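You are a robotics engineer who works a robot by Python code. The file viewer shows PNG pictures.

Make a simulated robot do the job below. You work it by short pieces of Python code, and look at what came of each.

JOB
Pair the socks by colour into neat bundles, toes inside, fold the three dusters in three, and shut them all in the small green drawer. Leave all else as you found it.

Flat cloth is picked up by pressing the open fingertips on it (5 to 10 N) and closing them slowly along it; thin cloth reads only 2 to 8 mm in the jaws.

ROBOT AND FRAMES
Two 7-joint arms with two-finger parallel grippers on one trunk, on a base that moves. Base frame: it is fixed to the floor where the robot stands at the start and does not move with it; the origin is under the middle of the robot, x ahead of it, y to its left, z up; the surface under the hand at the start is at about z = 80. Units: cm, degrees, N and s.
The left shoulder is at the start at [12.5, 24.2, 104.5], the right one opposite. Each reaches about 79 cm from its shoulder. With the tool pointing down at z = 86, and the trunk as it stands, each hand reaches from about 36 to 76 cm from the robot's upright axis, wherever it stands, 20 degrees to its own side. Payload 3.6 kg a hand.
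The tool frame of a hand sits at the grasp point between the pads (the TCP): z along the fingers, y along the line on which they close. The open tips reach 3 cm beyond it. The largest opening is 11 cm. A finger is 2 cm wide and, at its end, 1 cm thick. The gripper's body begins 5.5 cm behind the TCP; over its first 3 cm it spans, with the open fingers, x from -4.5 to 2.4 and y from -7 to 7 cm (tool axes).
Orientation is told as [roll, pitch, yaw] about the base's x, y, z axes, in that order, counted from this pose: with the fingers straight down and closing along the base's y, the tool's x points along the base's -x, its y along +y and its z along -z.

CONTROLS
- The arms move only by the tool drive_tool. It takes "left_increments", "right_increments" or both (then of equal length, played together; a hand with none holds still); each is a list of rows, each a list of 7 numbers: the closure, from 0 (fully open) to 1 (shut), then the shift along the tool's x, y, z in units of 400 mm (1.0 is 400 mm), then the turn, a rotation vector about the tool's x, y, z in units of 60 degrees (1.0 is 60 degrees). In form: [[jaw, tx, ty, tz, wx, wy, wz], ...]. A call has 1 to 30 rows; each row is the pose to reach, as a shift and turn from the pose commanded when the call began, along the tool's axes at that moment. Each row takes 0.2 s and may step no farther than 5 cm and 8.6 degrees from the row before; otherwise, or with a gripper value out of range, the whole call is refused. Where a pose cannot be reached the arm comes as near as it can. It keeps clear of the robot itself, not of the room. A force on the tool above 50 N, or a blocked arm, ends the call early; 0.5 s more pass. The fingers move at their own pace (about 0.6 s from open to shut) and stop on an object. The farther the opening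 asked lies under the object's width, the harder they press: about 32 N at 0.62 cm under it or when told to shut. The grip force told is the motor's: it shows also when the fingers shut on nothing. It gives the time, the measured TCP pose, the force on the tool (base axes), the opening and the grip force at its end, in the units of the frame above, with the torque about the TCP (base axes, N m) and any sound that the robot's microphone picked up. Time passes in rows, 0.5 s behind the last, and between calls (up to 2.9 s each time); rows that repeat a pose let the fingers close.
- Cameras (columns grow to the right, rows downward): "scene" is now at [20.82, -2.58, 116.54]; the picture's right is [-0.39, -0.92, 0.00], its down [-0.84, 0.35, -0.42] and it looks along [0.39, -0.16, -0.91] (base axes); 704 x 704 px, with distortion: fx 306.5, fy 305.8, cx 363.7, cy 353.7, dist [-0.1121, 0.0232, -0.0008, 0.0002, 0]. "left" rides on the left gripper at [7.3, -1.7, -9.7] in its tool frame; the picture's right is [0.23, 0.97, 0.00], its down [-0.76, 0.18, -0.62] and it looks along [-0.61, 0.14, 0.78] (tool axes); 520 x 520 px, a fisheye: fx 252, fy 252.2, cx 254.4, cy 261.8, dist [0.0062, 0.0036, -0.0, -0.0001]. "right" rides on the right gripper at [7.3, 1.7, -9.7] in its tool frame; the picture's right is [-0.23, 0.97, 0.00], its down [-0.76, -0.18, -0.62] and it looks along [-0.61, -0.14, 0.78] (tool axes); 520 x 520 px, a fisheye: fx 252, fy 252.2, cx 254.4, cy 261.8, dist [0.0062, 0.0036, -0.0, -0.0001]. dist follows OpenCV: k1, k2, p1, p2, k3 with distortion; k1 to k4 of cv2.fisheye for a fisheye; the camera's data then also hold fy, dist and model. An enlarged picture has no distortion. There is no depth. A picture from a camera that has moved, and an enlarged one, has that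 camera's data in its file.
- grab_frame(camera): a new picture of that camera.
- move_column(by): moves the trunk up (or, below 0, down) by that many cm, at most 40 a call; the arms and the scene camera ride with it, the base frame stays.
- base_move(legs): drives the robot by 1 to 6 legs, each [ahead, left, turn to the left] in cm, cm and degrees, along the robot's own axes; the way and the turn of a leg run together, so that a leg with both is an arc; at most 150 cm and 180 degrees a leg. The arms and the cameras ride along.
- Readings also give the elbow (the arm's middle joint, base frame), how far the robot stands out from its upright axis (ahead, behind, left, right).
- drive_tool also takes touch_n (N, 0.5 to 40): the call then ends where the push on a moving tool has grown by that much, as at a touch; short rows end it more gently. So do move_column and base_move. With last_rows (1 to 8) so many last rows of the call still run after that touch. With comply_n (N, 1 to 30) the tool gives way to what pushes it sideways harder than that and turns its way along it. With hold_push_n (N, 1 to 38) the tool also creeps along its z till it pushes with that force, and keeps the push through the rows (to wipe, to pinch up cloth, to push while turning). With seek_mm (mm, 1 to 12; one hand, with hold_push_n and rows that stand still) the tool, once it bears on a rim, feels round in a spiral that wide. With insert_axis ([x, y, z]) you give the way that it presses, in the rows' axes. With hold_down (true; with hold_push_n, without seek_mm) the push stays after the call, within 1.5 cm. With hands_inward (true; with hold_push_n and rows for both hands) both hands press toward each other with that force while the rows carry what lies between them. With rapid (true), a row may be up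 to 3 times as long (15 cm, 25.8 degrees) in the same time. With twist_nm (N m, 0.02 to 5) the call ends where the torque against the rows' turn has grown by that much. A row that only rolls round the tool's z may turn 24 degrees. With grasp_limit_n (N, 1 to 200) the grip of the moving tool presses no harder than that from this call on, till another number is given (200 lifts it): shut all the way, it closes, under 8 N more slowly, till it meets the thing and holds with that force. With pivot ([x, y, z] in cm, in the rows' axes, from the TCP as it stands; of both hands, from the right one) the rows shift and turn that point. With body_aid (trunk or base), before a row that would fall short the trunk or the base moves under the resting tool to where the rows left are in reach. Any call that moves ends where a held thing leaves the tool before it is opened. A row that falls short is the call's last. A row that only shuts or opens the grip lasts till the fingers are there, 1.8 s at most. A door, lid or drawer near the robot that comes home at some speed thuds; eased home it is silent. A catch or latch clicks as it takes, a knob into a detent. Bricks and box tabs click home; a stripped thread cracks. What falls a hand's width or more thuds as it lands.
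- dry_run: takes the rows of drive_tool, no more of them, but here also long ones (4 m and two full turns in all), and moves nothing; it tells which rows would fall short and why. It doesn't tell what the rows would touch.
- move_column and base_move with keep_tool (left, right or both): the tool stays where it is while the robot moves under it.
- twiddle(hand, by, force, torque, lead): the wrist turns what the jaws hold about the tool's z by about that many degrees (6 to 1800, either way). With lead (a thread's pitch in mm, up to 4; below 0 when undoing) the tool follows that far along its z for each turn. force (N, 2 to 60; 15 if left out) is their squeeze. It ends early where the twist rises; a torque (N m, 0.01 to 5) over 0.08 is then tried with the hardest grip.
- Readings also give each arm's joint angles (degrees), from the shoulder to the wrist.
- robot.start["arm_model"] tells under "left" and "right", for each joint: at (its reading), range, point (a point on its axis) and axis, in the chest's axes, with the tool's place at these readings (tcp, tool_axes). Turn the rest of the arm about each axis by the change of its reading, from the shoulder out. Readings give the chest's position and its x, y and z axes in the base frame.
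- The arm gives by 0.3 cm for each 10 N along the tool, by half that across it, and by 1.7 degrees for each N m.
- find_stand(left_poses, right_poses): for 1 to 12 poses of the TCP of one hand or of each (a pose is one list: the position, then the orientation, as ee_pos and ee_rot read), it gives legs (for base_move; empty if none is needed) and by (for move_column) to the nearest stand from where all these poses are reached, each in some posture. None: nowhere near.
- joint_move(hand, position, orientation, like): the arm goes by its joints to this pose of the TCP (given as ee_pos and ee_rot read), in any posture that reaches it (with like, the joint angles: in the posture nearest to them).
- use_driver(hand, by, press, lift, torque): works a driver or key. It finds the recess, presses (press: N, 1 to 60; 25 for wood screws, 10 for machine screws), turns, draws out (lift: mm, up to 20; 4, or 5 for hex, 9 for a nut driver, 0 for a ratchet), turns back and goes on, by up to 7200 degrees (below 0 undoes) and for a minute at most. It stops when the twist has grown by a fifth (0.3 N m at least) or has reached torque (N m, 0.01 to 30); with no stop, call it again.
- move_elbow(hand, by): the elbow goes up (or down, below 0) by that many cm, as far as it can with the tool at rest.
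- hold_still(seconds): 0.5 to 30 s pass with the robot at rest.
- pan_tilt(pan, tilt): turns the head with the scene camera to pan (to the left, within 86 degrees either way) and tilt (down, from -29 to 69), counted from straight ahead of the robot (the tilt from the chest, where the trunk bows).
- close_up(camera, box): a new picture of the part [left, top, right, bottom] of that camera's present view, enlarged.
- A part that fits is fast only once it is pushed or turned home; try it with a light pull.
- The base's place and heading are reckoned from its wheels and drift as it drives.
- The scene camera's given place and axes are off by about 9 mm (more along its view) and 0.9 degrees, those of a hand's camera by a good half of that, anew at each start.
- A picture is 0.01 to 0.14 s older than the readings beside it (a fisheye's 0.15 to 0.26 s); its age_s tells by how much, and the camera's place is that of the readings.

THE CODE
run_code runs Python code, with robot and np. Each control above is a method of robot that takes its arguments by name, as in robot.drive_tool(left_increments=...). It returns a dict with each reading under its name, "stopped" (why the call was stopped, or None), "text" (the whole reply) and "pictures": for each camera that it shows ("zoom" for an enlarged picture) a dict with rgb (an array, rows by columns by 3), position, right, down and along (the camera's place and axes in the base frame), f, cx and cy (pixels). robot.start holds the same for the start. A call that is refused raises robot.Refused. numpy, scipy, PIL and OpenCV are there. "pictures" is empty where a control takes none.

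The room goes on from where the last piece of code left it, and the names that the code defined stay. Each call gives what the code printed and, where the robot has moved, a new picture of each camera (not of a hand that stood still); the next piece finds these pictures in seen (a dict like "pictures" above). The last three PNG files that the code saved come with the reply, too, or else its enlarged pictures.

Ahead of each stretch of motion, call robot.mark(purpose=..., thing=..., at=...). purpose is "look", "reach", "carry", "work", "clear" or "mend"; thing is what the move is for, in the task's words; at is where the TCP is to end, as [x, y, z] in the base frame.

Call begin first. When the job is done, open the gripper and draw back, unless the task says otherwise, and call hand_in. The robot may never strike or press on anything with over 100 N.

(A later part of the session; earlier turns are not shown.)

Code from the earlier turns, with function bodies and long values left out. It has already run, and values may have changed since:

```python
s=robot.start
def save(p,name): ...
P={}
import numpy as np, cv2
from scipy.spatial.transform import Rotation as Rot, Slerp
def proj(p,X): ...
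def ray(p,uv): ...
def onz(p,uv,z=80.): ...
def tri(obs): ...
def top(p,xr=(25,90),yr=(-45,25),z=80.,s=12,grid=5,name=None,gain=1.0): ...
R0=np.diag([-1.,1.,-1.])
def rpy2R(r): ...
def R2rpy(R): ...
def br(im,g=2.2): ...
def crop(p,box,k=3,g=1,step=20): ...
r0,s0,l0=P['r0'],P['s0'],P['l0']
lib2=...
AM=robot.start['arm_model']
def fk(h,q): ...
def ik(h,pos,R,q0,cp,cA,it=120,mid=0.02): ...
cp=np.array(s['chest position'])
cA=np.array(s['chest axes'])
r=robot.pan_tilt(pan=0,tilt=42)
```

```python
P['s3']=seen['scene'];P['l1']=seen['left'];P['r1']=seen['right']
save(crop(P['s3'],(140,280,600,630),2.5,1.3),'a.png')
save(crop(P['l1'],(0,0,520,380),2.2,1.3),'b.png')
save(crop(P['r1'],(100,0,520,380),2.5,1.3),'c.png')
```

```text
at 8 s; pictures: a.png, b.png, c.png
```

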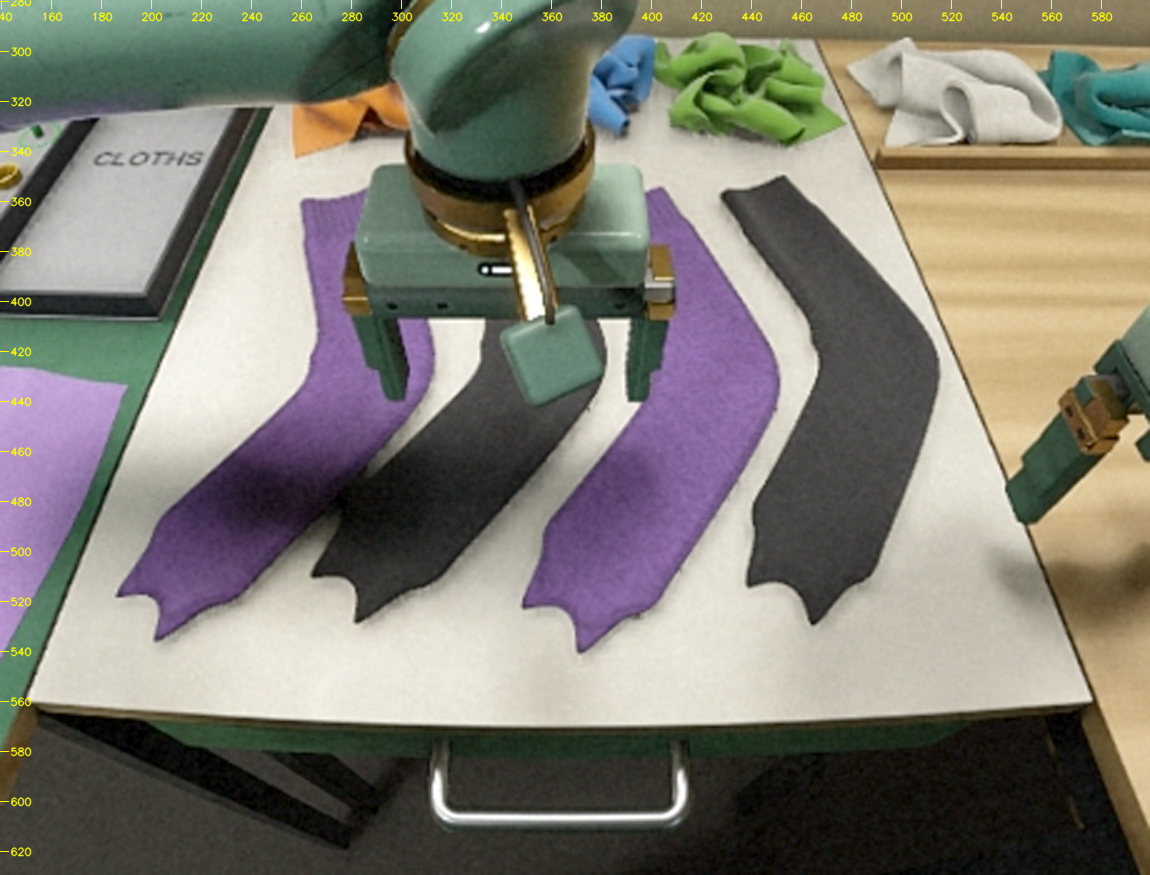

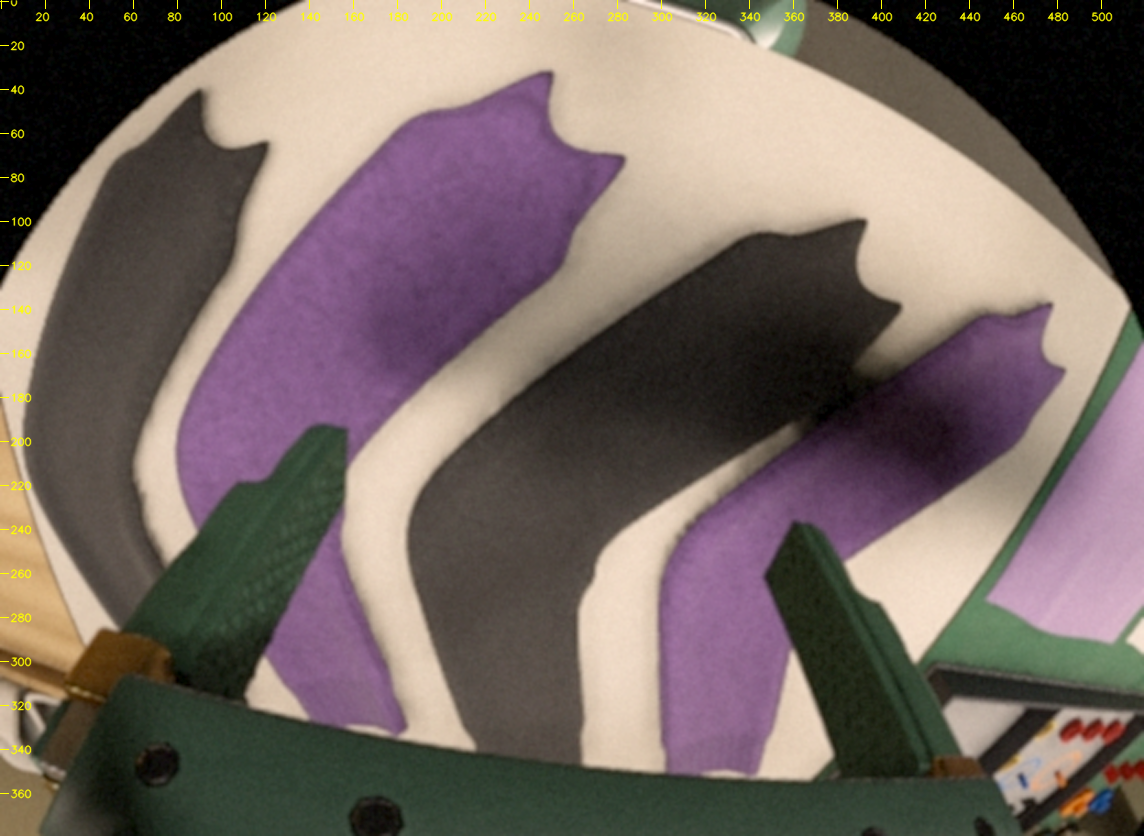

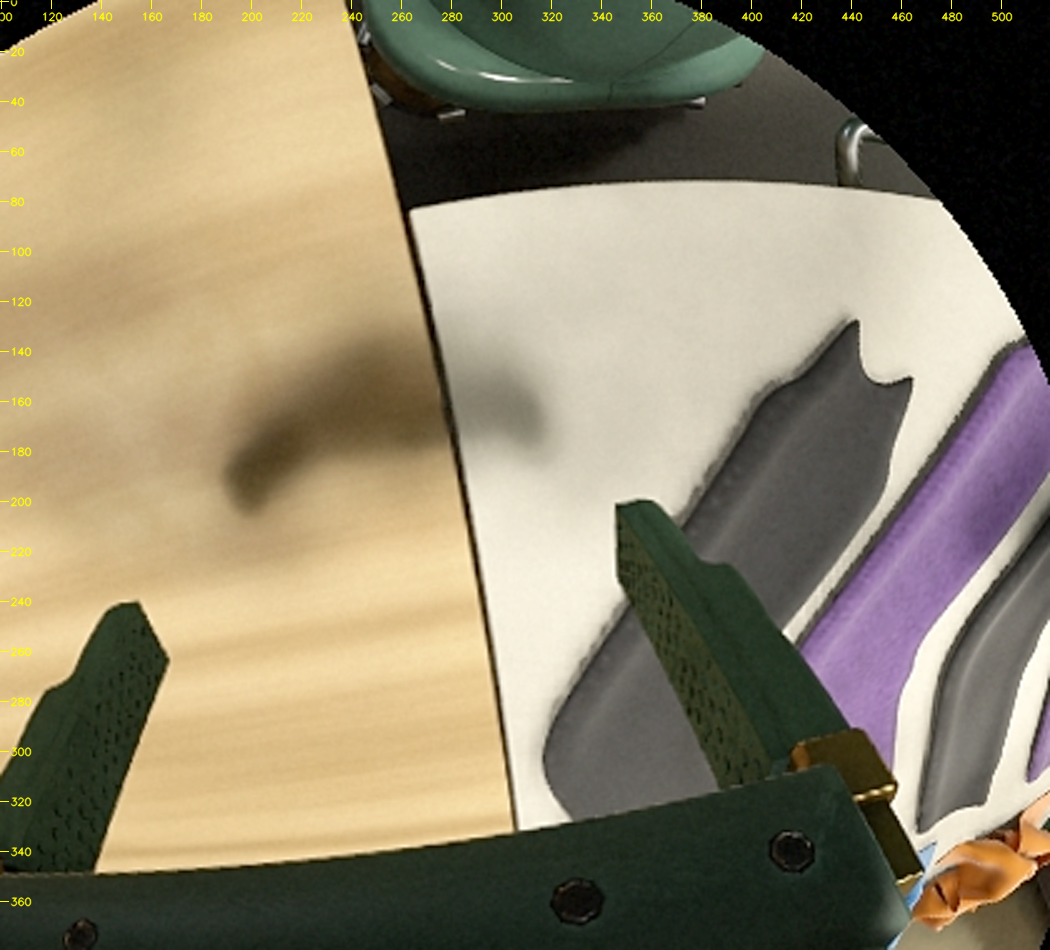

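```python
from scipy.optimize import least_squares
OBS={'s3':dict(p1a=(186.3,517.9),p1b=(201.9,535.5),b1a=(263.9,509.9),b1b=(282.3,528.7),p2a=(348.3,521.9),p2b=(371.9,540.7),b2a=(438.3,513.9),b2b=(464.7,529.5),FL=(151.1,560.3),FR=(575.9,559.9),BR=(464.7,295.5),p1cl=(259.9,359.5)),
'l1':dict(b2b=(91.3,40),b2a=(121.8,64),p2b=(250.4,31.8),p2a=(283.6,70.4),b1b=(393.1,99),b1a=(409,137.7),p1b=(477.7,137.2),p1a=(484,167.2),p1cl=(342.7,351.8)),
'r1':dict(FR=(263.5,83.5),b2b=(442.3,127.1),b2a=(464.7,150.3)),
's0':dict(FL=(252,430.5),FR=(538,260.5),p1a=(253.5,385),p1b=(280.5,386.5),b1a=(315,339.5),b1b=(341,341.5),p2a=(386.5,310),p2b=(411.5,311.5),b2a=(443.5,272),BR=(355,104)),
'l0':dict(FL=(379.5,49),p1b=(298.5,70.5),p1a=(335,105),b1b=(153,88.5),b1a=(191.5,115.5),p2b=(39.5,99),p2a=(66,116.5)),
'r0':dict(FR=(111,251),b2b=(253.5,241.5),b2a=(295,248),p2b=(385.5,184.5),p2a=(415.5,198.5),b1b=(483.5,169),b1a=(498.5,184))}
names=sorted({n for o in OBS.values() for n in o})
def corr(p,c):
    q=dict(p);A=np.array([p['right'],p['down'],p['along']]).T
    q['position']=p['position']+A@c[:3];A=A@Rot.from_rotvec(np.radians(c[3:6])).as_matrix()
    q['right'],q['down'],q['along']=A.T;return q
def xf(p,R,t):
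    q=dict(p);q['position']=R@p['position']+t
    for k in('right','down','along'):q[k]=R@p[k]
    return q
Rz=lambda a:Rot.from_euler('z',a,degrees=True).as_matrix()
TL=(np.array([49.82,-12.97,90.11]),rpy2R([.3,.2,10.6]));TR=(np.array([49.43,-44.47,88.78]),rpy2R([.4,-.2,9.9]))
FO=[('s3',TL,(1,5.5,3),(301.9,439.1)),('s3',TL,(1,-5.5,3),(390.7,439.9)),
('l1',TL,(1,-5.5,3),(157.2,194.5)),('l1',TL,(1,5.5,3),(360.9,236.3)),('l1',TL,(-1,5.5,3),(347.2,261.3)),
('r1',TR,(1,5.5,3),(345.9,201.5)),('r1',TR,(-1,5.5,3),(346.3,231.5)),('r1',TR,(1,-5.5,3),(154.7,240.3)),('r1',TR,(-1,-5.5,3),(166.7,263.1))]
def res(x,verbose=False):
    C={'s':x[:6],'l':x[6:12],'r':x[12:18]};od=x[18:21];zt=x[21];hs=x[22];dl=x[23:26];dr=x[26:29];w=x[29]
    pts=x[30:].reshape(-1,3);out=[]
    for k,o in OBS.items():
        p=corr(P[k],C[k[0]])
        if k[0]!='s':p['position']=p['position']+(dl if k[0]=='l' else dr)
        if k[1]=='0':p=xf(p,Rz(od[2]),np.r_[od[:2],0])
        for n,uv in o.items():
            e=proj(p,pts[names.index(n)])-uv;out+=list(e/1.0)
            if verbose and np.abs(e).max()>1.5:print(k,n,e.round(1))
    for k,T,f,uv in FO:
        p=corr(P[k],C[k[0]]);X=T[0]+T[1]@(np.array(f)*[w,1,1])+(dl if k=='s3' else 0)
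        e=proj(p,X)-uv;out+=list(e/1.5)
        if verbose:print(k,f,e.round(1))
    for n,X in zip(names,pts): out.append((X[2]-zt)/.02 if n[0].isupper() else (X[2]-zt-hs)/.15)
    out+=list(x[:3]/.6)+list(x[3:6]/.6)+list(x[6:9]/.3)+list(x[9:12]/.35)+list(x[12:15]/.3)+list(x[15:18]/.35)+list(od/1.)+[(hs-.5)/.3]+list(dl/.25)+list(dr/.25)+[(w-1)/.2]
    return np.array(out)
x0=np.r_[np.zeros(21),81,.5,np.zeros(6),1,np.array([onz(P['s3'],OBS['s3'][n],81) for n in names]).ravel()]
sol=least_squares(res,x0);x=sol.x;res(x,True)
np.set_printoptions(precision=2,suppress=True,linewidth=150)
print(sol.cost,'scene',x[:6],'left',x[6:12],'right',x[12:18],'odo',x[18:21],'zt',x[21:23],x[23:30])
PT=dict(zip(names,x[30:].reshape(-1,3)));print(PT)
d=PT['FL']-PT['FR'];print(np.linalg.norm(d),np.degrees(np.arctan2(-d[0],d[1])));d=PT['BR']-PT['FR'];print(np.linalg.norm(d),np.degrees(np.arctan2(d[1],d[0])))
CAL={'scene':x[:6].copy(),'left':x[6:12].copy(),'right':x[12:18].copy()}
```

```text
s3 (1, 5.5, 3) [0.3 0.3]
s3 (1, -5.5, 3) [-0.4 -0.3]
l1 (1, -5.5, 3) [2.4 0.2]
l1 (1, 5.5, 3) [-1.5 -0.6]
l1 (-1, 5.5, 3) [-1.1 -0.2]
r1 (1, 5.5, 3) [-0.8  0.6]
r1 (-1, 5.5, 3) [-0.4 -0.3]
r1 (1, -5.5, 3) [ 0.4 -0.7]
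r1 (-1, -5.5, 3) [0.8 0.5]
30.86032172765278 scene [ 0.24 -0.15 -1.12 -0.4  -0.03 -0.26] left [-0.29 -0.37  1.4   0.06 -0.41  0.08] right [ 0.23 -0.45  0.72  0.07  0.31 -0.56] odo [ 0.04 -0.26  0.4 ] zt [79.65  0.52] [ 0.1  -0.15  0.07 -0.15  0.13 -0.29  0.94]
{'BR': array([ 99.47, -32.71,  79.65]), 'FL': array([31.99,  7.57, 79.65]), 'FR': array([ 41.27, -43.  ,  79.65]), 'b1a': array([40.84, -3.97, 80.12]), 'b1b': array([39.12, -7.08, 80.25]), 'b2a': array([ 44.48, -26.04,  80.15]), 'b2b': array([ 42.99, -29.29,  80.26]), 'p1a': array([37.56,  5.64, 80.11]), 'p1b': array([36.03,  2.44, 80.19]), 'p1cl': array([67.39,  8.23, 80.18]), 'p2a': array([ 41.52, -14.97,  80.12]), 'p2b': array([ 39.85, -18.12,  80.19])}
51.417584796873726 10.398195866716538
59.10074986000146 10.025167181660189
at 8 s; pictures: none, as the robot has not moved
```

```python
FO0=list(FO)
for tz in (3,2.6,2.2,1.8):
    FO=[(k,T,(f[0],f[1],tz),uv) for k,T,f,uv in FO0]
    sol=least_squares(res,x0);x=sol.x
    print(tz,round(sol.cost,1),'scene',x[:6],'left',x[6:12],'right',x[12:18],'zt',x[21:23],x[23:30])
FO=[]
sol=least_squares(res,x0);x=sol.x
print('none',round(sol.cost,1),'scene',x[:6],'left',x[6:12],'right',x[12:18],'zt',x[21:23],x[23:30])
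PT=dict(zip(names,x[30:].reshape(-1,3)));print(PT)
d=PT['FL']-PT['FR'];print(np.linalg.norm(d),np.degrees(np.arctan2(-d[0],d[1])));d=PT['BR']-PT['FR'];print(np.linalg.norm(d),np.degrees(np.arctan2(d[1],d[0])))
```

```text
3 30.9 scene [ 0.24 -0.15 -1.12 -0.4  -0.03 -0.26] left [-0.29 -0.37  1.4   0.06 -0.41  0.08] right [ 0.23 -0.45  0.72  0.07  0.31 -0.56] zt [79.65  0.52] [ 0.1  -0.15  0.07 -0.15  0.13 -0.29  0.94]
2.6 24.5 scene [ 0.29 -0.29 -1.26 -0.34 -0.04 -0.32] left [-0.29 -0.14  1.14  0.01 -0.38  0.04] right [ 0.23 -0.23  0.46  0.01  0.32 -0.58] zt [80.02  0.52] [ 0.05 -0.23  0.02 -0.15  0.15 -0.33  0.93]
2.2 21.7 scene [ 0.35 -0.43 -1.4  -0.29 -0.05 -0.37] left [-0.3   0.09  0.88 -0.03 -0.36 -0.  ] right [ 0.23 -0.    0.2  -0.05  0.33 -0.61] zt [80.38  0.52] [ 0.   -0.32 -0.04 -0.16  0.16 -0.37  0.93]
1.8 22.7 scene [ 0.4  -0.57 -1.53 -0.24 -0.05 -0.42] left [-0.3   0.31  0.62 -0.08 -0.33 -0.04] right [ 0.24  0.22 -0.06 -0.12  0.35 -0.63] zt [80.74  0.51] [-0.04 -0.4  -0.09 -0.17  0.18 -0.41  0.93]
none 16.2 scene [ 0.47 -0.31 -1.51 -0.37 -0.02 -0.29] left [-0.43 -0.06  0.29  0.01 -0.4   0.07] right [ 0.33 -0.34 -0.02  0.05  0.35 -0.54] zt [80.76  0.53] [ 0.06 -0.17 -0.19 -0.11  0.15 -0.14  1.  ]
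{'BR': array([ 98.18, -32.76,  80.76]), 'FL': array([31.82,  6.82, 80.76]), 'FR': array([ 40.95, -42.87,  80.76]), 'b1a': array([40.51, -4.52, 81.23]), 'b1b': array([38.83, -7.58, 81.36]), 'b2a': array([ 44.09, -26.2 ,  81.26]), 'b2b': array([ 42.63, -29.4 ,  81.36]), 'p1a': array([37.29,  4.92, 81.22]), 'p1b': array([35.79,  1.78, 81.31]), 'p1cl': array([66.61,  7.48, 81.3 ]), 'p2a': array([ 41.18, -15.32,  81.24]), 'p2b': array([ 39.54, -18.41,  81.31])}
50.51935798151038 10.412349231111266
58.11261050921121 10.014988481186801
at 8 s; pictures: none, as the robot has not moved
```

```python
CAL={'scene':x[:6].copy(),'left':x[6:12].copy(),'right':x[12:18].copy()}
WO=np.r_[(PT['FL'][:2]+PT['FR'][:2])/2,0];WA=10.25;ZT=80.6
lib3=r'''
def b2w(p): return Rz(-WA)@(np.asarray(p,float)-WO)
def w2b(p): return Rz(WA)@np.asarray(p,float)+WO
def cw(p,cam): return xf(corr(p,CAL[cam]),Rz(-WA),-Rz(-WA)@WO)
def G(cam): return cw(robot.grab_frame(camera=cam)['pictures'][cam],cam)
def Z(cam,box,name=None):
    p=cw(robot.close_up(camera=cam,box=[int(b) for b in box])['pictures']['zoom'],cam)
    if name: save(p,name)
    return p
def ZW(cam,ref,xr,yr,zr=None,name=None):
    zr=zr or (ZT,ZT+2)
    uv=proj(ref,np.array([[a,b,c] for a in xr for b in yr for c in zr]))
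    n=ref['rgb'].shape[0];lo=np.clip(uv.min(0),0,n);hi=np.clip(uv.max(0),0,n);c=(lo+hi)/2;h=min((hi-lo).max()/2,n/2);c=np.clip(c,h,n-h)
    return Z(cam,[c[0]-h,c[1]-h,c[0]+h,c[1]+h],name)
def ori(yaw=0,fwd=0,side=0): return Rot.from_euler('zyx',[yaw,-fwd,side],degrees=True).as_matrix()@R0
def unori(R):
    a=Rot.from_matrix(R@R0.T).as_euler('zyx',degrees=True);return np.array([a[0],-a[1],a[2]])
ST={};JAW={'left':11.,'right':11.}
def upd(r):
    ST.update({k:v for k,v in r.items() if k not in('pictures',)});return r
def pose(h): return b2w(ST[h+'_ee_pos']),Rz(-WA)@rpy2R(ST[h+'_ee_rot'])
def force(h): return Rz(-WA)@np.array(ST[h+'_contact_force'])
def cmdpose(h):
    p,R=pose(h);f=force(h)
    if np.linalg.norm(f)>3:
        ft=R.T@f;p=p-R@(ft*np.array([.015,.015,.03]))
    return p,R
def show():
    for h in('left','right'):
        p,R=pose(h);print(h[0].upper(),p.round(2),unori(R).round(1),'F',force(h).round(1),'w',ST[h+'_grip_width'],'g',ST[h+'_grasp_force'],'q',np.round(ST[h+'_joint angles']).astype(int),'el',b2w(ST[h+'_elbow']).round(0))
    print('t',ST['clock'],'stopped',ST.get('stopped'))
def torows(h,seq):
    p0,Rc=cmdpose(h)
    return [[float(np.clip(1-j/11.,0,1))]+list(map(float,Rc.T@(p-p0)/40))+list(map(float,Rot.from_matrix(Rc.T@R).as_rotvec(degrees=True)/60)) for p,R,j in seq]
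def ang(A,B): return np.degrees(Rot.from_matrix(A.T@B).magnitude())
def plan(L=None,R=None,v=15.,w=38.,smooth=1.0,start=None,nmin=2):
    """waypoints (pos,Rot or None,jaw or None); both lists of equal length; returns dict of row poses"""
    W={h:x for h,x in(('left',L),('right',R)) if x}
    K={}
    for h,ws in W.items():
        k=[start[h]] if start else [cmdpose(h)+(JAW[h],)]
        for wp in ws:
            wp=list(wp)+[None]*(3-len(wp))
            k.append(tuple(k[-1][i] if wp[i] is None else (np.array(wp[i],float) if i<2 else wp[i]) for i in range(3)))
        K[h]=k
    n=len(next(iter(K.values())));vs=np.broadcast_to(v,n-1)
    T=[0]
    for i in range(1,n):
        T.append(T[-1]+max(max(np.linalg.norm(k[i][0]-k[i-1][0])/vs[i-1],ang(k[i][1],k[i-1][1])/w,abs(k[i][2]-k[i-1][2])/15,.05) for k in K.values()))
    T=np.array(T);hw=.2*smooth;N=max(int(np.ceil((T[-1]+2*hw)/.2)),nmin);sc=(T[-1]+2*hw)/N
    out={}
    for h,k in K.items():
        sl=Slerp(T,Rot.from_matrix([a[1] for a in k]));Pp=np.array([a[0] for a in k]);J=[a[2] for a in k];seq=[]
        for i in range(1,N+1):
            ts=np.clip(i*sc-hw+np.linspace(-hw,hw,7),0,T[-1])
            seq.append((np.array([np.interp(ts,T,Pp[:,c]).mean() for c in range(3)]),sl(ts).mean().as_matrix(),float(np.interp(ts,T,J).mean())))
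        out[h]=seq
    return out
def run(S,quiet=False,**kw):
    n=len(next(iter(S.values())));parts=int(np.ceil(n/30));m=int(np.ceil(n/parts))
    for i in range(0,n,m):
        r=upd(robot.drive_tool(**{h+'_increments':torows(h,s[i:i+m]) for h,s in S.items()},**kw))
        for h,s in S.items(): JAW[h]=s[i:i+m][-1][2]
        if r['stopped']: break
    extra=[l for l in r['text'].split('\n') if not l.startswith(('left_','right_','clock','trunk','robot x','stands','chest','head'))]
    if extra: print(' | '.join(extra))
    if not quiet: show()
    return r
def dry(S):
    n=len(next(iter(S.values())));idx=np.unique(np.linspace(0,n-1,min(n,30)).round().astype(int))
    r=robot.dry_run(**{h+'_increments':torows(h,[s[i] for i in idx]) for h,s in S.items()});print('dry',n,'rows:',r['text']);return r
def cat(*Ss): return {h:sum([S[h] for S in Ss],[]) for h in Ss[0]}
def last(S): return {h:s[-1] for h,s in S.items()}
def mark(purpose,thing,at): robot.mark(purpose=purpose,thing=thing,at=[float(round(a,1)) for a in w2b(at)])
def chest():
    return b2w(ST['chest position']),np.array(ST['chest axes'])@Rz(WA)
def sim(S):
    cp,cA=chest()
    for h,seq in S.items():
        q=np.array(ST[h+'_joint angles']);E=[]
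        for p,R,j in seq:
            q,e=ik(h,p,R,q,cp,cA);E.append(e)
        print(h,'max err %.2f'%max(E),'q',q.round(0),'elbow',(fk(h,q)[2][3]@cA+cp).round(0))
def pics(r,cams=None): return {k:cw(p,k) for k,p in r['pictures'].items() if k!='zoom'}
'''
open('lib3.py','w').write(lib3);exec(lib3)
upd(r);show();print(chest())
S3=cw(P['s3'],'scene');L1=cw(P['l1'],'left');S2=cw(P['s2'],'scene')
a=top(S3,(-8,62),(-30,30),ZT+.5,10);b=top(L1,(-8,62),(-30,30),ZT+.5,10);save(np.hstack([a,b]),'a.png')
top(S2,(-8,62),(-30,30),ZT+.5,13,name='b.png');
```

```text
L [14.13  2.56 90.11] [ 0.3 -0.2  0.4] F [ 0.   0.  -0.2] w 11.0 g 0.0 q [ 110   17  -85  109 -124  117 -126] el [ 12.  31. 106.]
R [  8.15 -28.37  88.77] [-0.3  0.2  0.4] F [-0.3 -0.  -0.1] w 11.0 g 0.1 q [   0  142    7  138  -76   52 -145] el [ -8. -43. 127.]
t 7.7 stopped None
(array([-20.01,   0.62, 105.07]), array([[ 0.96, -0.  , -0.3 ],
       [ 0.  ,  1.  ,  0.  ],
       [ 0.3 , -0.  ,  0.96]]))
at 8 s; pictures: a.png, b.png
```

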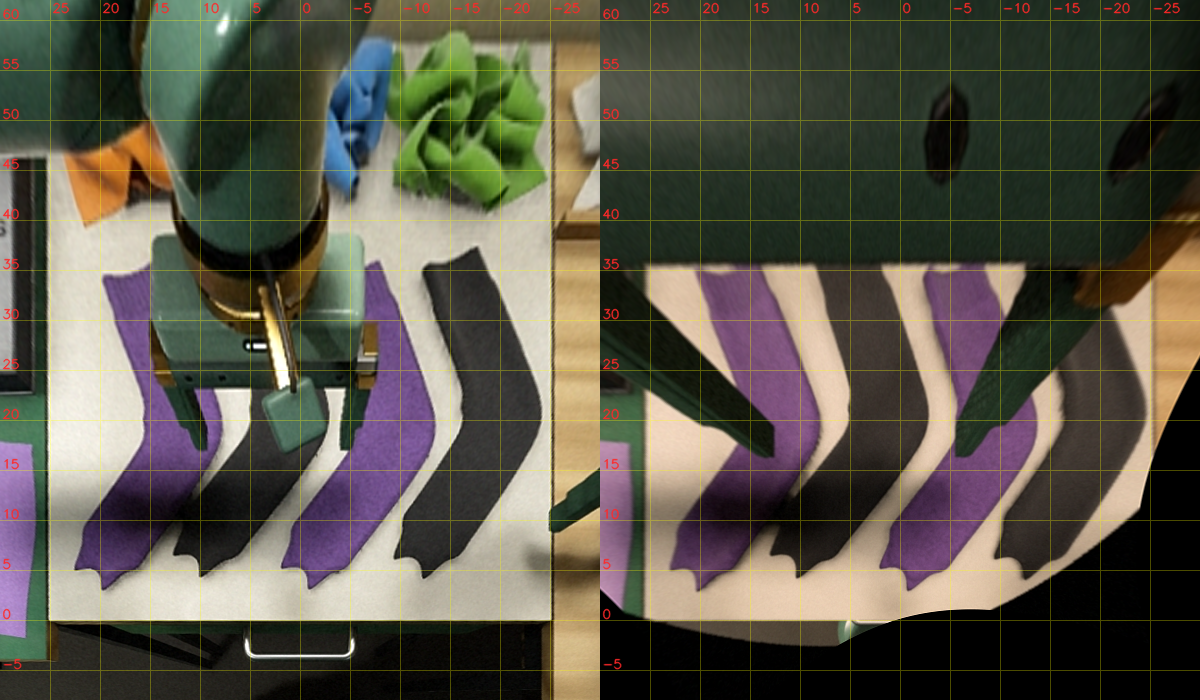

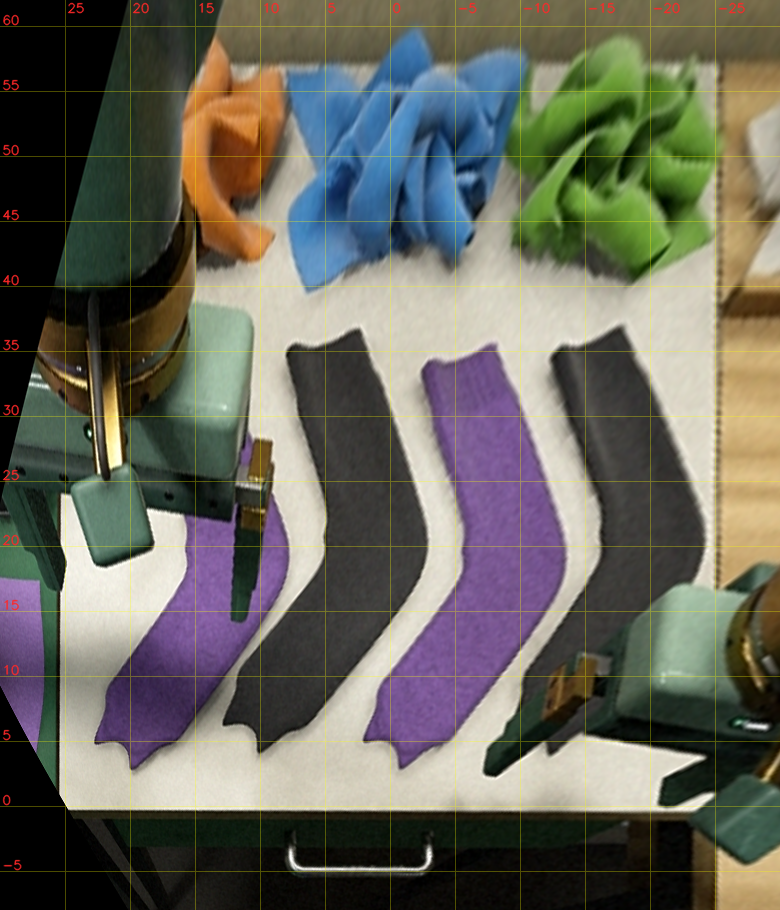

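```python
cp,cA=chest()
def follow(h,p,R,q=None,p0=None,n=8):
    cp,cA=chest()
    if q is None: q=np.array(ST[h+'_joint angles'])
    x,Rc,_,_=fk(h,q);p0=cA.T@x+cp;Rs=cA.T@Rc
    sl=Slerp([0,1],Rot.from_matrix([Rs,R]))
    for t in np.linspace(0,1,n+1)[1:]:
        q,e=ik(h,p0+(np.array(p)-p0)*t,sl(t).as_matrix(),q,cp,cA,it=40)
    return q,e
for h in('right','left'):
  print(h,'v from 25 to -25')
  for u in range(40,0,-6):
    row=''
    for v in range(25,-30,-5):
        row+=' '+''.join(c if follow(h,[u,v,83.6],ori(y),n=4)[1]<.2 else '.' for c,y in(('#',0),('-',-90),('+',90)))
    print('%2d'%u,row)
```

```text
right v from 25 to -25
40  ... ... ... ... ... ... ... ... ... ... ...
34  ... ... ... ... ... ... ... ... ... ... ...
28  ... ... ... ... ... ... ... ... ... #-. #-.
22  ... ... ... ... ... ... ... ... #-. #-. #-.
16  ... ... ... ... ... ... ... ... #-. #-. #-.
10  ... ... ... ... ... ... ... ... #-. #-. #-.
 4  ... ... ... ... ... ... ... ... ... ... ...
left v from 25 to -25
40  ..+ ..+ ..+ ..+ ... ... ... ... ... ... ...
34  #.+ #.+ #.+ #.+ #.+ #.+ #.+ ... ... ... ...
28  #.+ #.+ #.+ #.+ #.+ #.+ #.+ #.+ ... ... ...
22  #.+ #.+ #.+ #.+ #.+ #.+ #.+ #.+ #.+ ... ...
16  #.+ #.+ #.+ #.+ #.+ #.+ #.+ #.+ #.+ ... ...
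10  #.+ #.+ #.+ #.+ #.+ #.+ #.+ #.+ #.+ ... ...
 4  ... ... ... #.+ #.+ #.+ #.+ #.+ #.+ ... ...
at 8 s; pictures: none, as the robot has not moved
```

```python
def allik(h,p,R,n=40,seed=0):
    cp,cA=chest();rg=np.array(AM[h]['range']);rs=np.random.RandomState(seed);out=[]
    for i in range(n):
        q,e=ik(h,p,R,rs.uniform(rg[:,0],rg[:,1]),cp,cA,it=60)
        if e<.1: out.append(q)
    return out
def el(h,q):
    cp,cA=chest();return fk(h,q)[2][3]@cA+cp
for q in sorted(allik('right',[10,5,83.6],ori(-90),60),key=lambda q:q[5]): print(q.round(0),el('right',q).round(0))
for sg in([1,1,-1,1,-1,-1,-1],[1,1,-1,1,-1,1,-1]):
    x_,R_,_,_=fk('right',np.array(ST['left_joint angles'])*sg);print(cA.T@x_+cp,unori(cA.T@R_))
S=plan(R=[([10,17,88],ori(-90),4),([10,17,83.6],)]);dry(S)
S=plan(R=[([10,17,88],ori(0),4),([10,17,83.6],)]);dry(S);
```

```text
[  84.    3.  -72.  108.  130. -146. -114.] [ 11. -22.  93.]
[  93.    5.  -81.  108.  124. -128. -124.] [ 12. -23.  97.]
[ 143.   -8. -125.  108.  137.  -55. -165.] [  8. -17. 121.]
[ 145.   -9. -127.  108.  140.  -52. -168.] [  7. -16. 122.]
[ 156.  -19. -136.  108.  161.  -40.  170.] [  2. -12. 125.]
[ 132.   -1. -116.  108.  -90.   69.  -12.] [ 11. -20. 117.]
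[ 123.    3. -107.  108. -103.   83.  -13.] [ 12. -22. 112.]
[ 122.    3. -106.  108. -105.   84.  -14.] [ 12. -22. 111.]
[ 103.    6.  -89.  108. -130.  112.  -25.] [ 13. -24. 102.]
[  98.    5.  -86.  108. -137.  118.  -29.] [ 13. -24. 100.]
[  94.    5.  -81.  108. -145.  126.  -34.] [ 12. -23.  98.]
[  91.    4.  -79.  108. -151.  131.  -38.] [ 12. -23.  96.]
[  87.    3.  -75.  108. -160.  139.  -45.] [ 11. -23.  94.]
[  86.    3.  -75.  108. -161.  140.  -46.] [ 11. -23.  94.]
[  86.    3.  -74.  108. -161.  141.  -46.] [ 11. -23.  94.]
[ -2.4  -58.24 126.93] [ 39.51   5.89 173.53]
[ 11.37 -70.26 104.1 ] [-144.95   55.77  -67.73]
dry 19 rows: right hand would fall short: row 8, 9, 10, 11, 12, 13, 14, 15, 16, 17, 18, 19 (row 8: joint 1, 2 at its end (1 is at the shoulder); short by 1.4 cm and 3.0 degrees; the last pose is in reach with the trunk moved by 10.0 cm; with body_aid the robot looks for a place from which the rows are in reach)
dry 19 rows: right hand would fall short: row 8, 9, 10, 11, 12, 13, 14, 15, 16, 17, 18, 19 (row 8: joint 1, 2 at its end (1 is at the shoulder); short by 1.4 cm and 0.0 degrees; the last pose is in reach with the trunk moved by -10.0 cm; with body_aid the robot looks for a place from which the rows are in reach)
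at 8 s; pictures: scene
```

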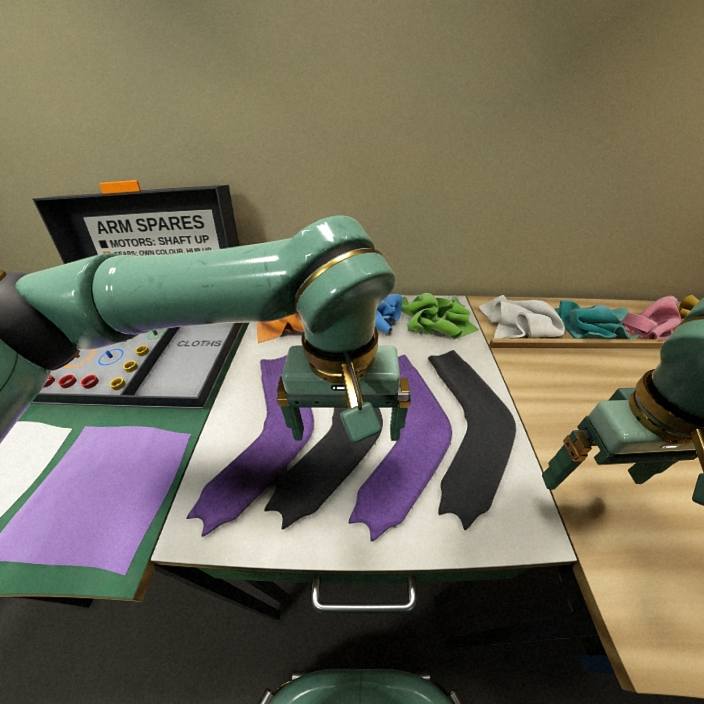

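```python
def jmove(h,p,R,like):
    r=upd(robot.joint_move(hand=h,position=list(map(float,w2b(p))),orientation=list(map(float,R2rpy(Rz(WA)@R))),like=list(map(float,like))));show();return r
q,e=follow('right',[31.5,-16.6,91],ori(20),q=np.array([110,17,-84,109,-124,117,-126.]));print(q,e,el('right',q))
mark('reach','black sock, cuff end',[31.5,-16.6,91])
r=jmove('right',[31.5,-16.6,91],ori(20),q)
```

```text
[ 135.54   25.64 -124.85   86.11  -89.86   82.03 -170.  ] 2.6078779666606566 [  8.21 -34.95 116.89]
L [14.14  2.56 90.11] [ 0.3 -0.2  0.4] F [ 0.   0.1 -0.2] w 11.0 g 0.1 q [ 110   17  -85  109 -124  117 -126] el [ 12.  31. 106.]
R [ 31.54 -16.64  90.95] [20.   0.   0.2] F [ 0.   0.  -0.1] w 11.0 g 0.1 q [ 113   29  -89   78  133 -116   68] el [ 10. -36. 107.]
t 12.3 stopped None
at 12 s; pictures: scene, right
```

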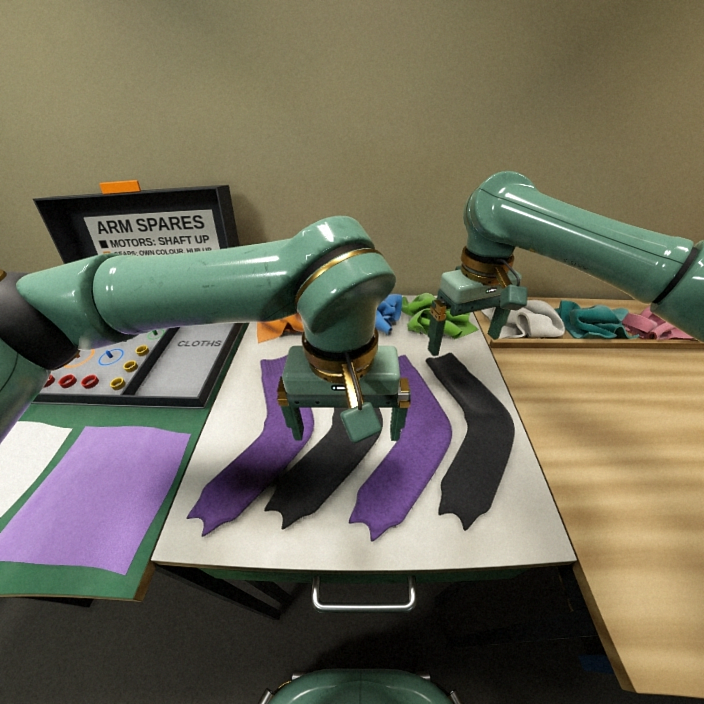

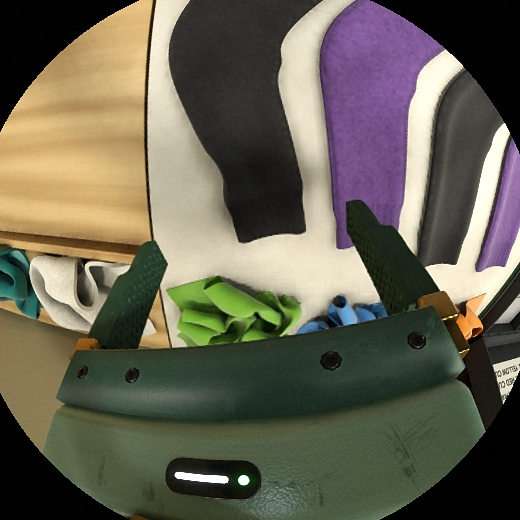

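```python
R2=cw(seen['right'],'right');top(R2,(15,60),(-28,17),ZT+.6,16,name='a.png')
S=plan(L=[([10.6,-14.0,88],ori(-30),4.6)],R=[([31.5,-16.6,88],ori(20),3.8)])
sim(S);dry(S);
```

```text
left max err 0.02 q [ 111.  -13.  -89.   85. -123.  111. -148.] elbow [ 12.  15. 106.]
right max err 0.01 q [ 109.   29.  -88.   78.  128. -113.   66.] elbow [ 10. -36. 106.]
dry 8 rows: every row is in reach
at 12 s; pictures: scene, a.png
```

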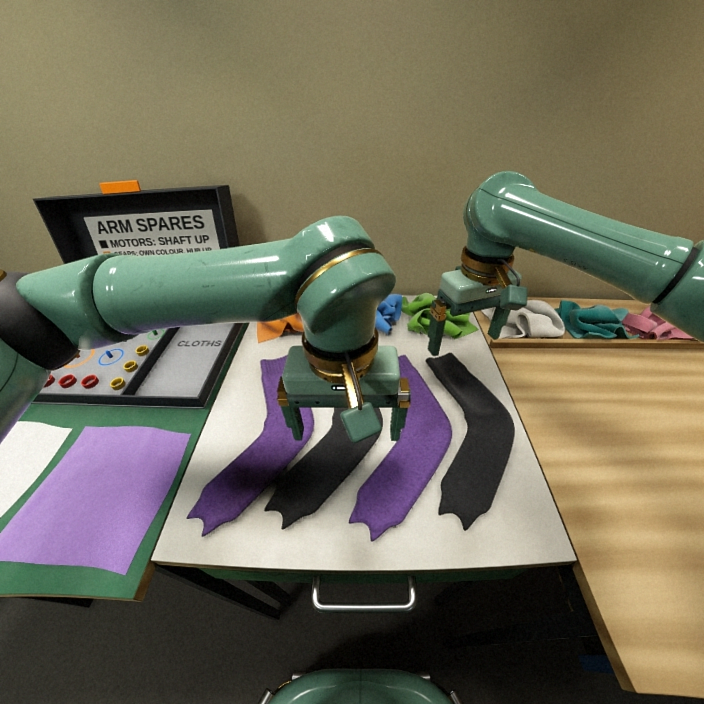

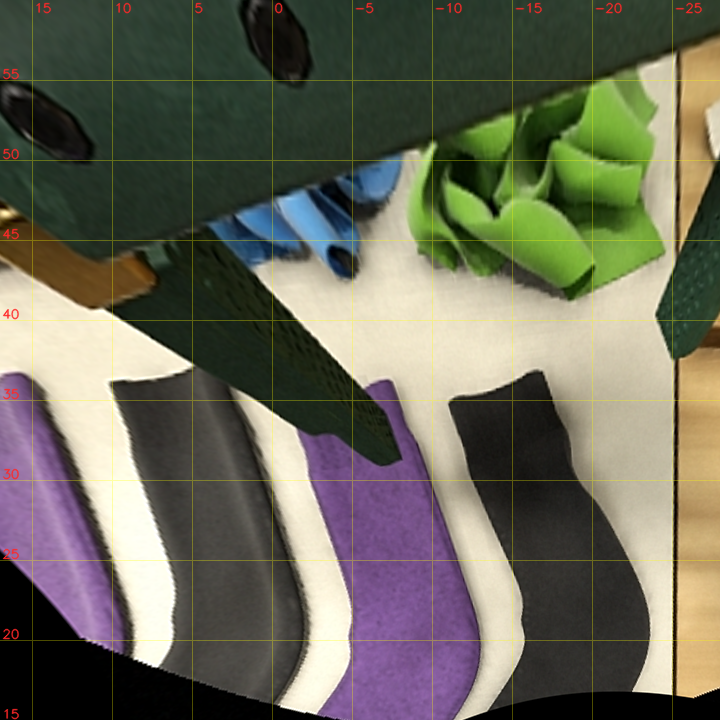

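```python
mark('reach','black sock',[10.6,-14,86.5])
S=plan(L=[([10.6,-14.0,86.5],ori(-30),4.6)],R=[([31.4,-15.5,86.5],ori(18),3.8)])
r=run(S)
Lp,Rp,Sp=G('left'),G('right'),G('scene')
def overlay(p,h,z=None):
    im=p['rgb'].copy();c,R=pose(h);w=ST[h+'_grip_width']/2;z=z or ZT+.8
    for sg in(1,-1):
        X=np.array([c+R@[a,sg*b,3] for a,b in((1,w),(1,w+1),(-1,w+1),(-1,w))]);X[:,2]=z
        cv2.polylines(im,[proj(p,X).round().astype(np.int32)],True,(255,60,0),1,cv2.LINE_AA)
    return im
save(cv2.resize(np.hstack([overlay(Lp,'left'),overlay(Rp,'right')]),None,fx=1.3,fy=1.3),'a.png')
```

```text
left joints allow a turn about the tool's z of: [30.0, -340.0] | right joints allow a turn about the tool's z of: [130.0, -270.0]
L [ 10.54 -14.    86.55] [-30.   -0.2   0.1] F [ 0.2  0.2 -0.3] w 4.6 g 0.0 q [ 110  -13  -90   85 -122  109 -147] el [ 12.  15. 106.]
R [ 31.42 -15.48  86.56] [18. -0. -0.] F [-0.2  0.   0. ] w 3.8 g 0.0 q [ 108   28  -89   78  127 -112   68] el [ 11. -36. 105.]
t 15.0 stopped None
at 15 s; pictures: scene, right, left, a.png
```

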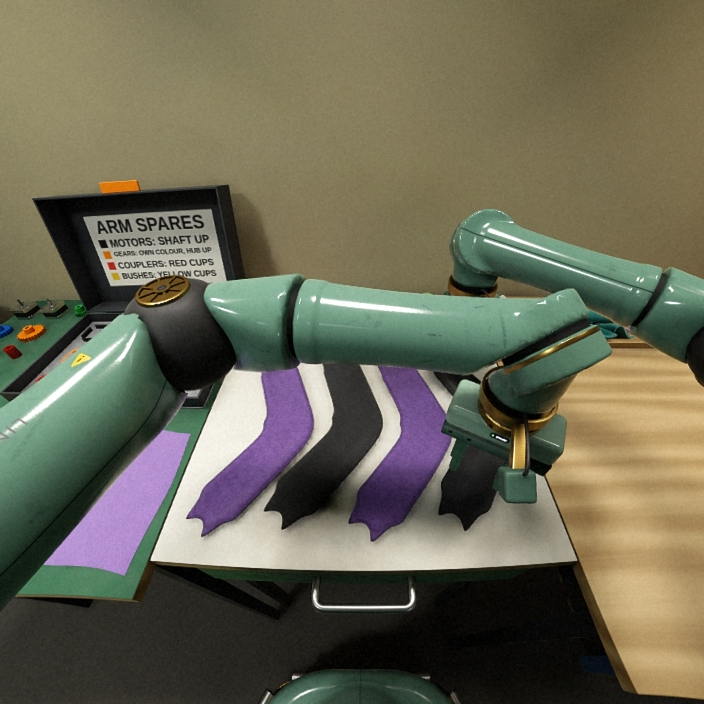

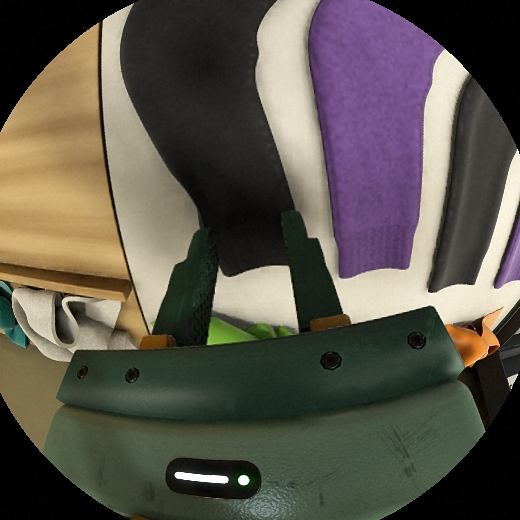

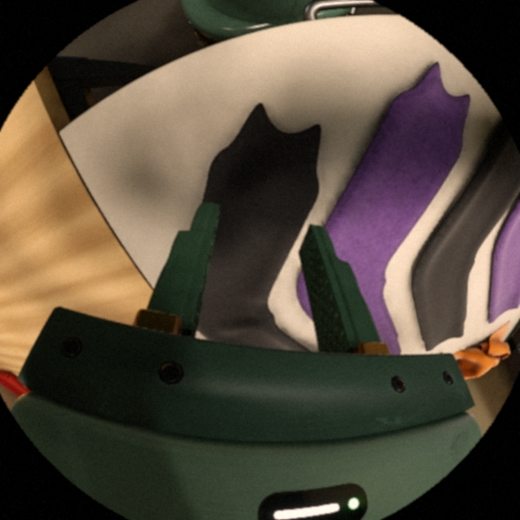

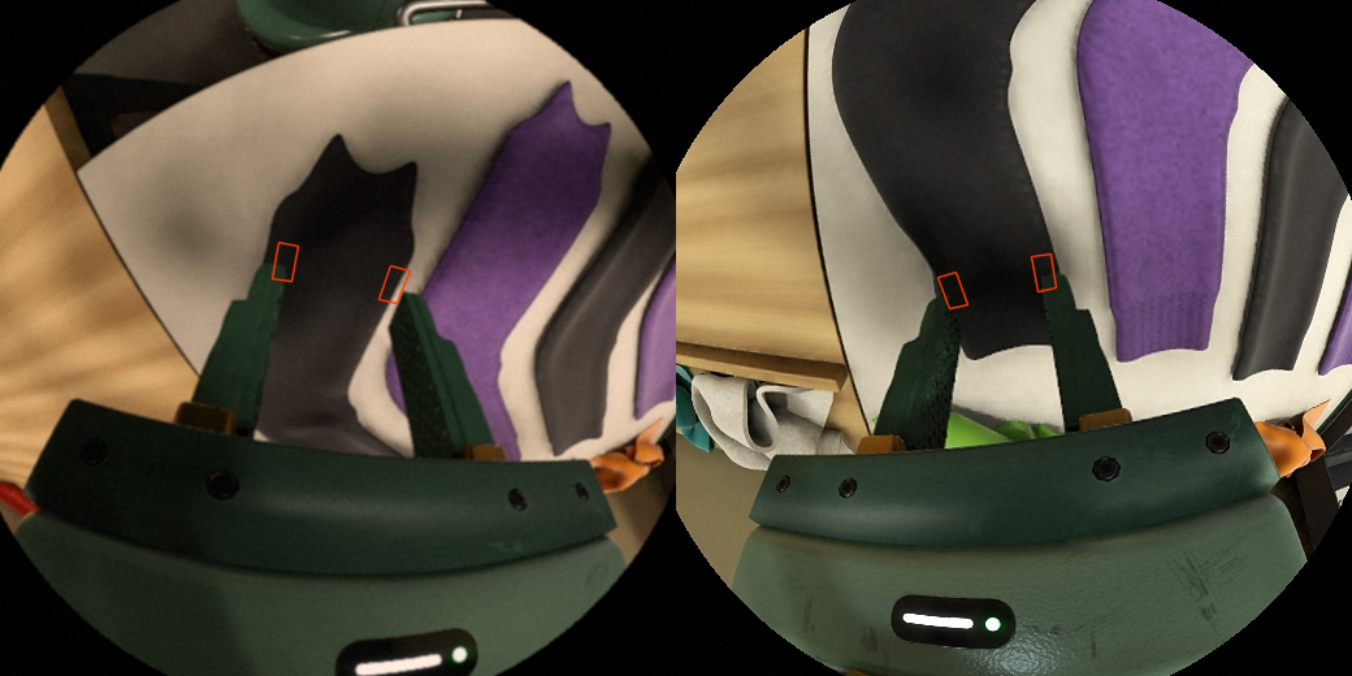

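```python
def still(n,jaws=None,hands=('left','right'),d=None):
    S={}
    for h in hands:
        p,R=cmdpose(h);j0=JAW[h];j1=j0 if jaws is None else (jaws[h] if isinstance(jaws,dict) else jaws)
        dd=np.zeros(3) if d is None else np.array(d[h] if isinstance(d,dict) else d,float)
        S[h]=[(p+dd*(i+1)/n,R,j0+(j1-j0)*(i+1)/n) for i in range(n)]
    return S
mark('reach','black sock',[10.3,-14.5,84])
r=run(plan(L=[([10.3,-14.5,84.9],ori(-31),4.4)],R=[([31.4,-15.5,84.9],ori(18),3.6)],v=8))
r=run(still(6),hold_push_n=6)
```

```text
left joints allow a turn about the tool's z of: [30.0, -340.0] | right joints allow a turn about the tool's z of: [130.0, -260.0]
L [ 10.25 -14.49  84.86] [-30.8   0.1   0.1] F [-0.   0.3  0.3] w 4.6 g 0.0 q [ 108  -14  -92   84 -123  107 -146] el [ 11.  14. 105.]
R [ 31.28 -15.54  84.91] [18. -0. -0.] F [-0.  -0.1 -0.2] w 3.8 g 0.2 q [ 106   28  -89   79  124 -110   68] el [ 11. -36. 104.]
t 16.3 stopped None
left joints allow a turn about the tool's z of: [30.0, -340.0] | right joints allow a turn about the tool's z of: [130.0, -260.0]
L [ 10.31 -14.48  83.71] [-30.8   0.1   0. ] F [-0.3  0.3  0.2] w 4.6 g 0.1 q [ 107  -14  -93   84 -124  106 -146] el [ 11.  14. 104.]
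R [ 31.33 -15.48  83.61] [18.1 -0.1 -0.3] F [ 0.6 -0.2  2.8] w 3.5 g 0.1 q [ 105   28  -89   78  123 -109   67] el [ 11. -36. 103.]
t 17.9 stopped None
at 18 s; pictures: scene, right, left
```

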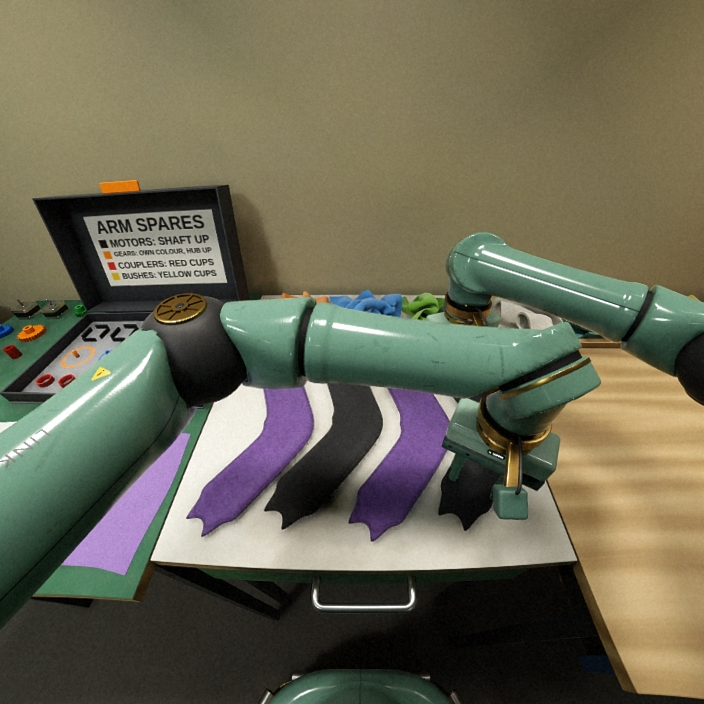

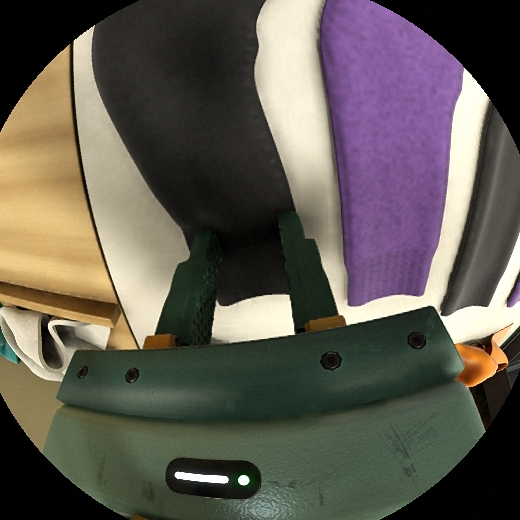

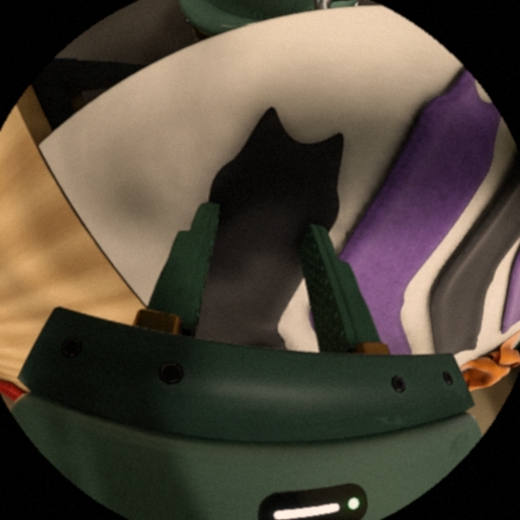

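```python
mark('work','black sock',[10.3,-14.5,83.4])
S=still(4);
S=cat(S,still(9,0),still(2,None));
for h in S: S[h][-2:]=[(p,R,0) for p,R,j in S[h][-2:]]
r=run(S,hold_push_n=6)
```

```text
left joints allow a turn about the tool's z of: [30.0, -340.0] | right joints allow a turn about the tool's z of: [130.0, -260.0]
L [ 10.27 -14.49  83.  ] [-31.3   0.3  -0.2] F [0.2 0.6 6. ] w 0.3 g 32.1 q [ 106  -14  -94   84 -124  105 -146] el [ 11.  14. 104.]
R [ 31.29 -15.45  83.59] [18.   0.1 -0.3] F [-0.6 -0.7  5.6] w 0.35 g 32.1 q [ 105   28  -89   78  122 -108   67] el [ 11. -36. 103.]
t 22.9 stopped None
at 23 s; pictures: scene, right, left
```

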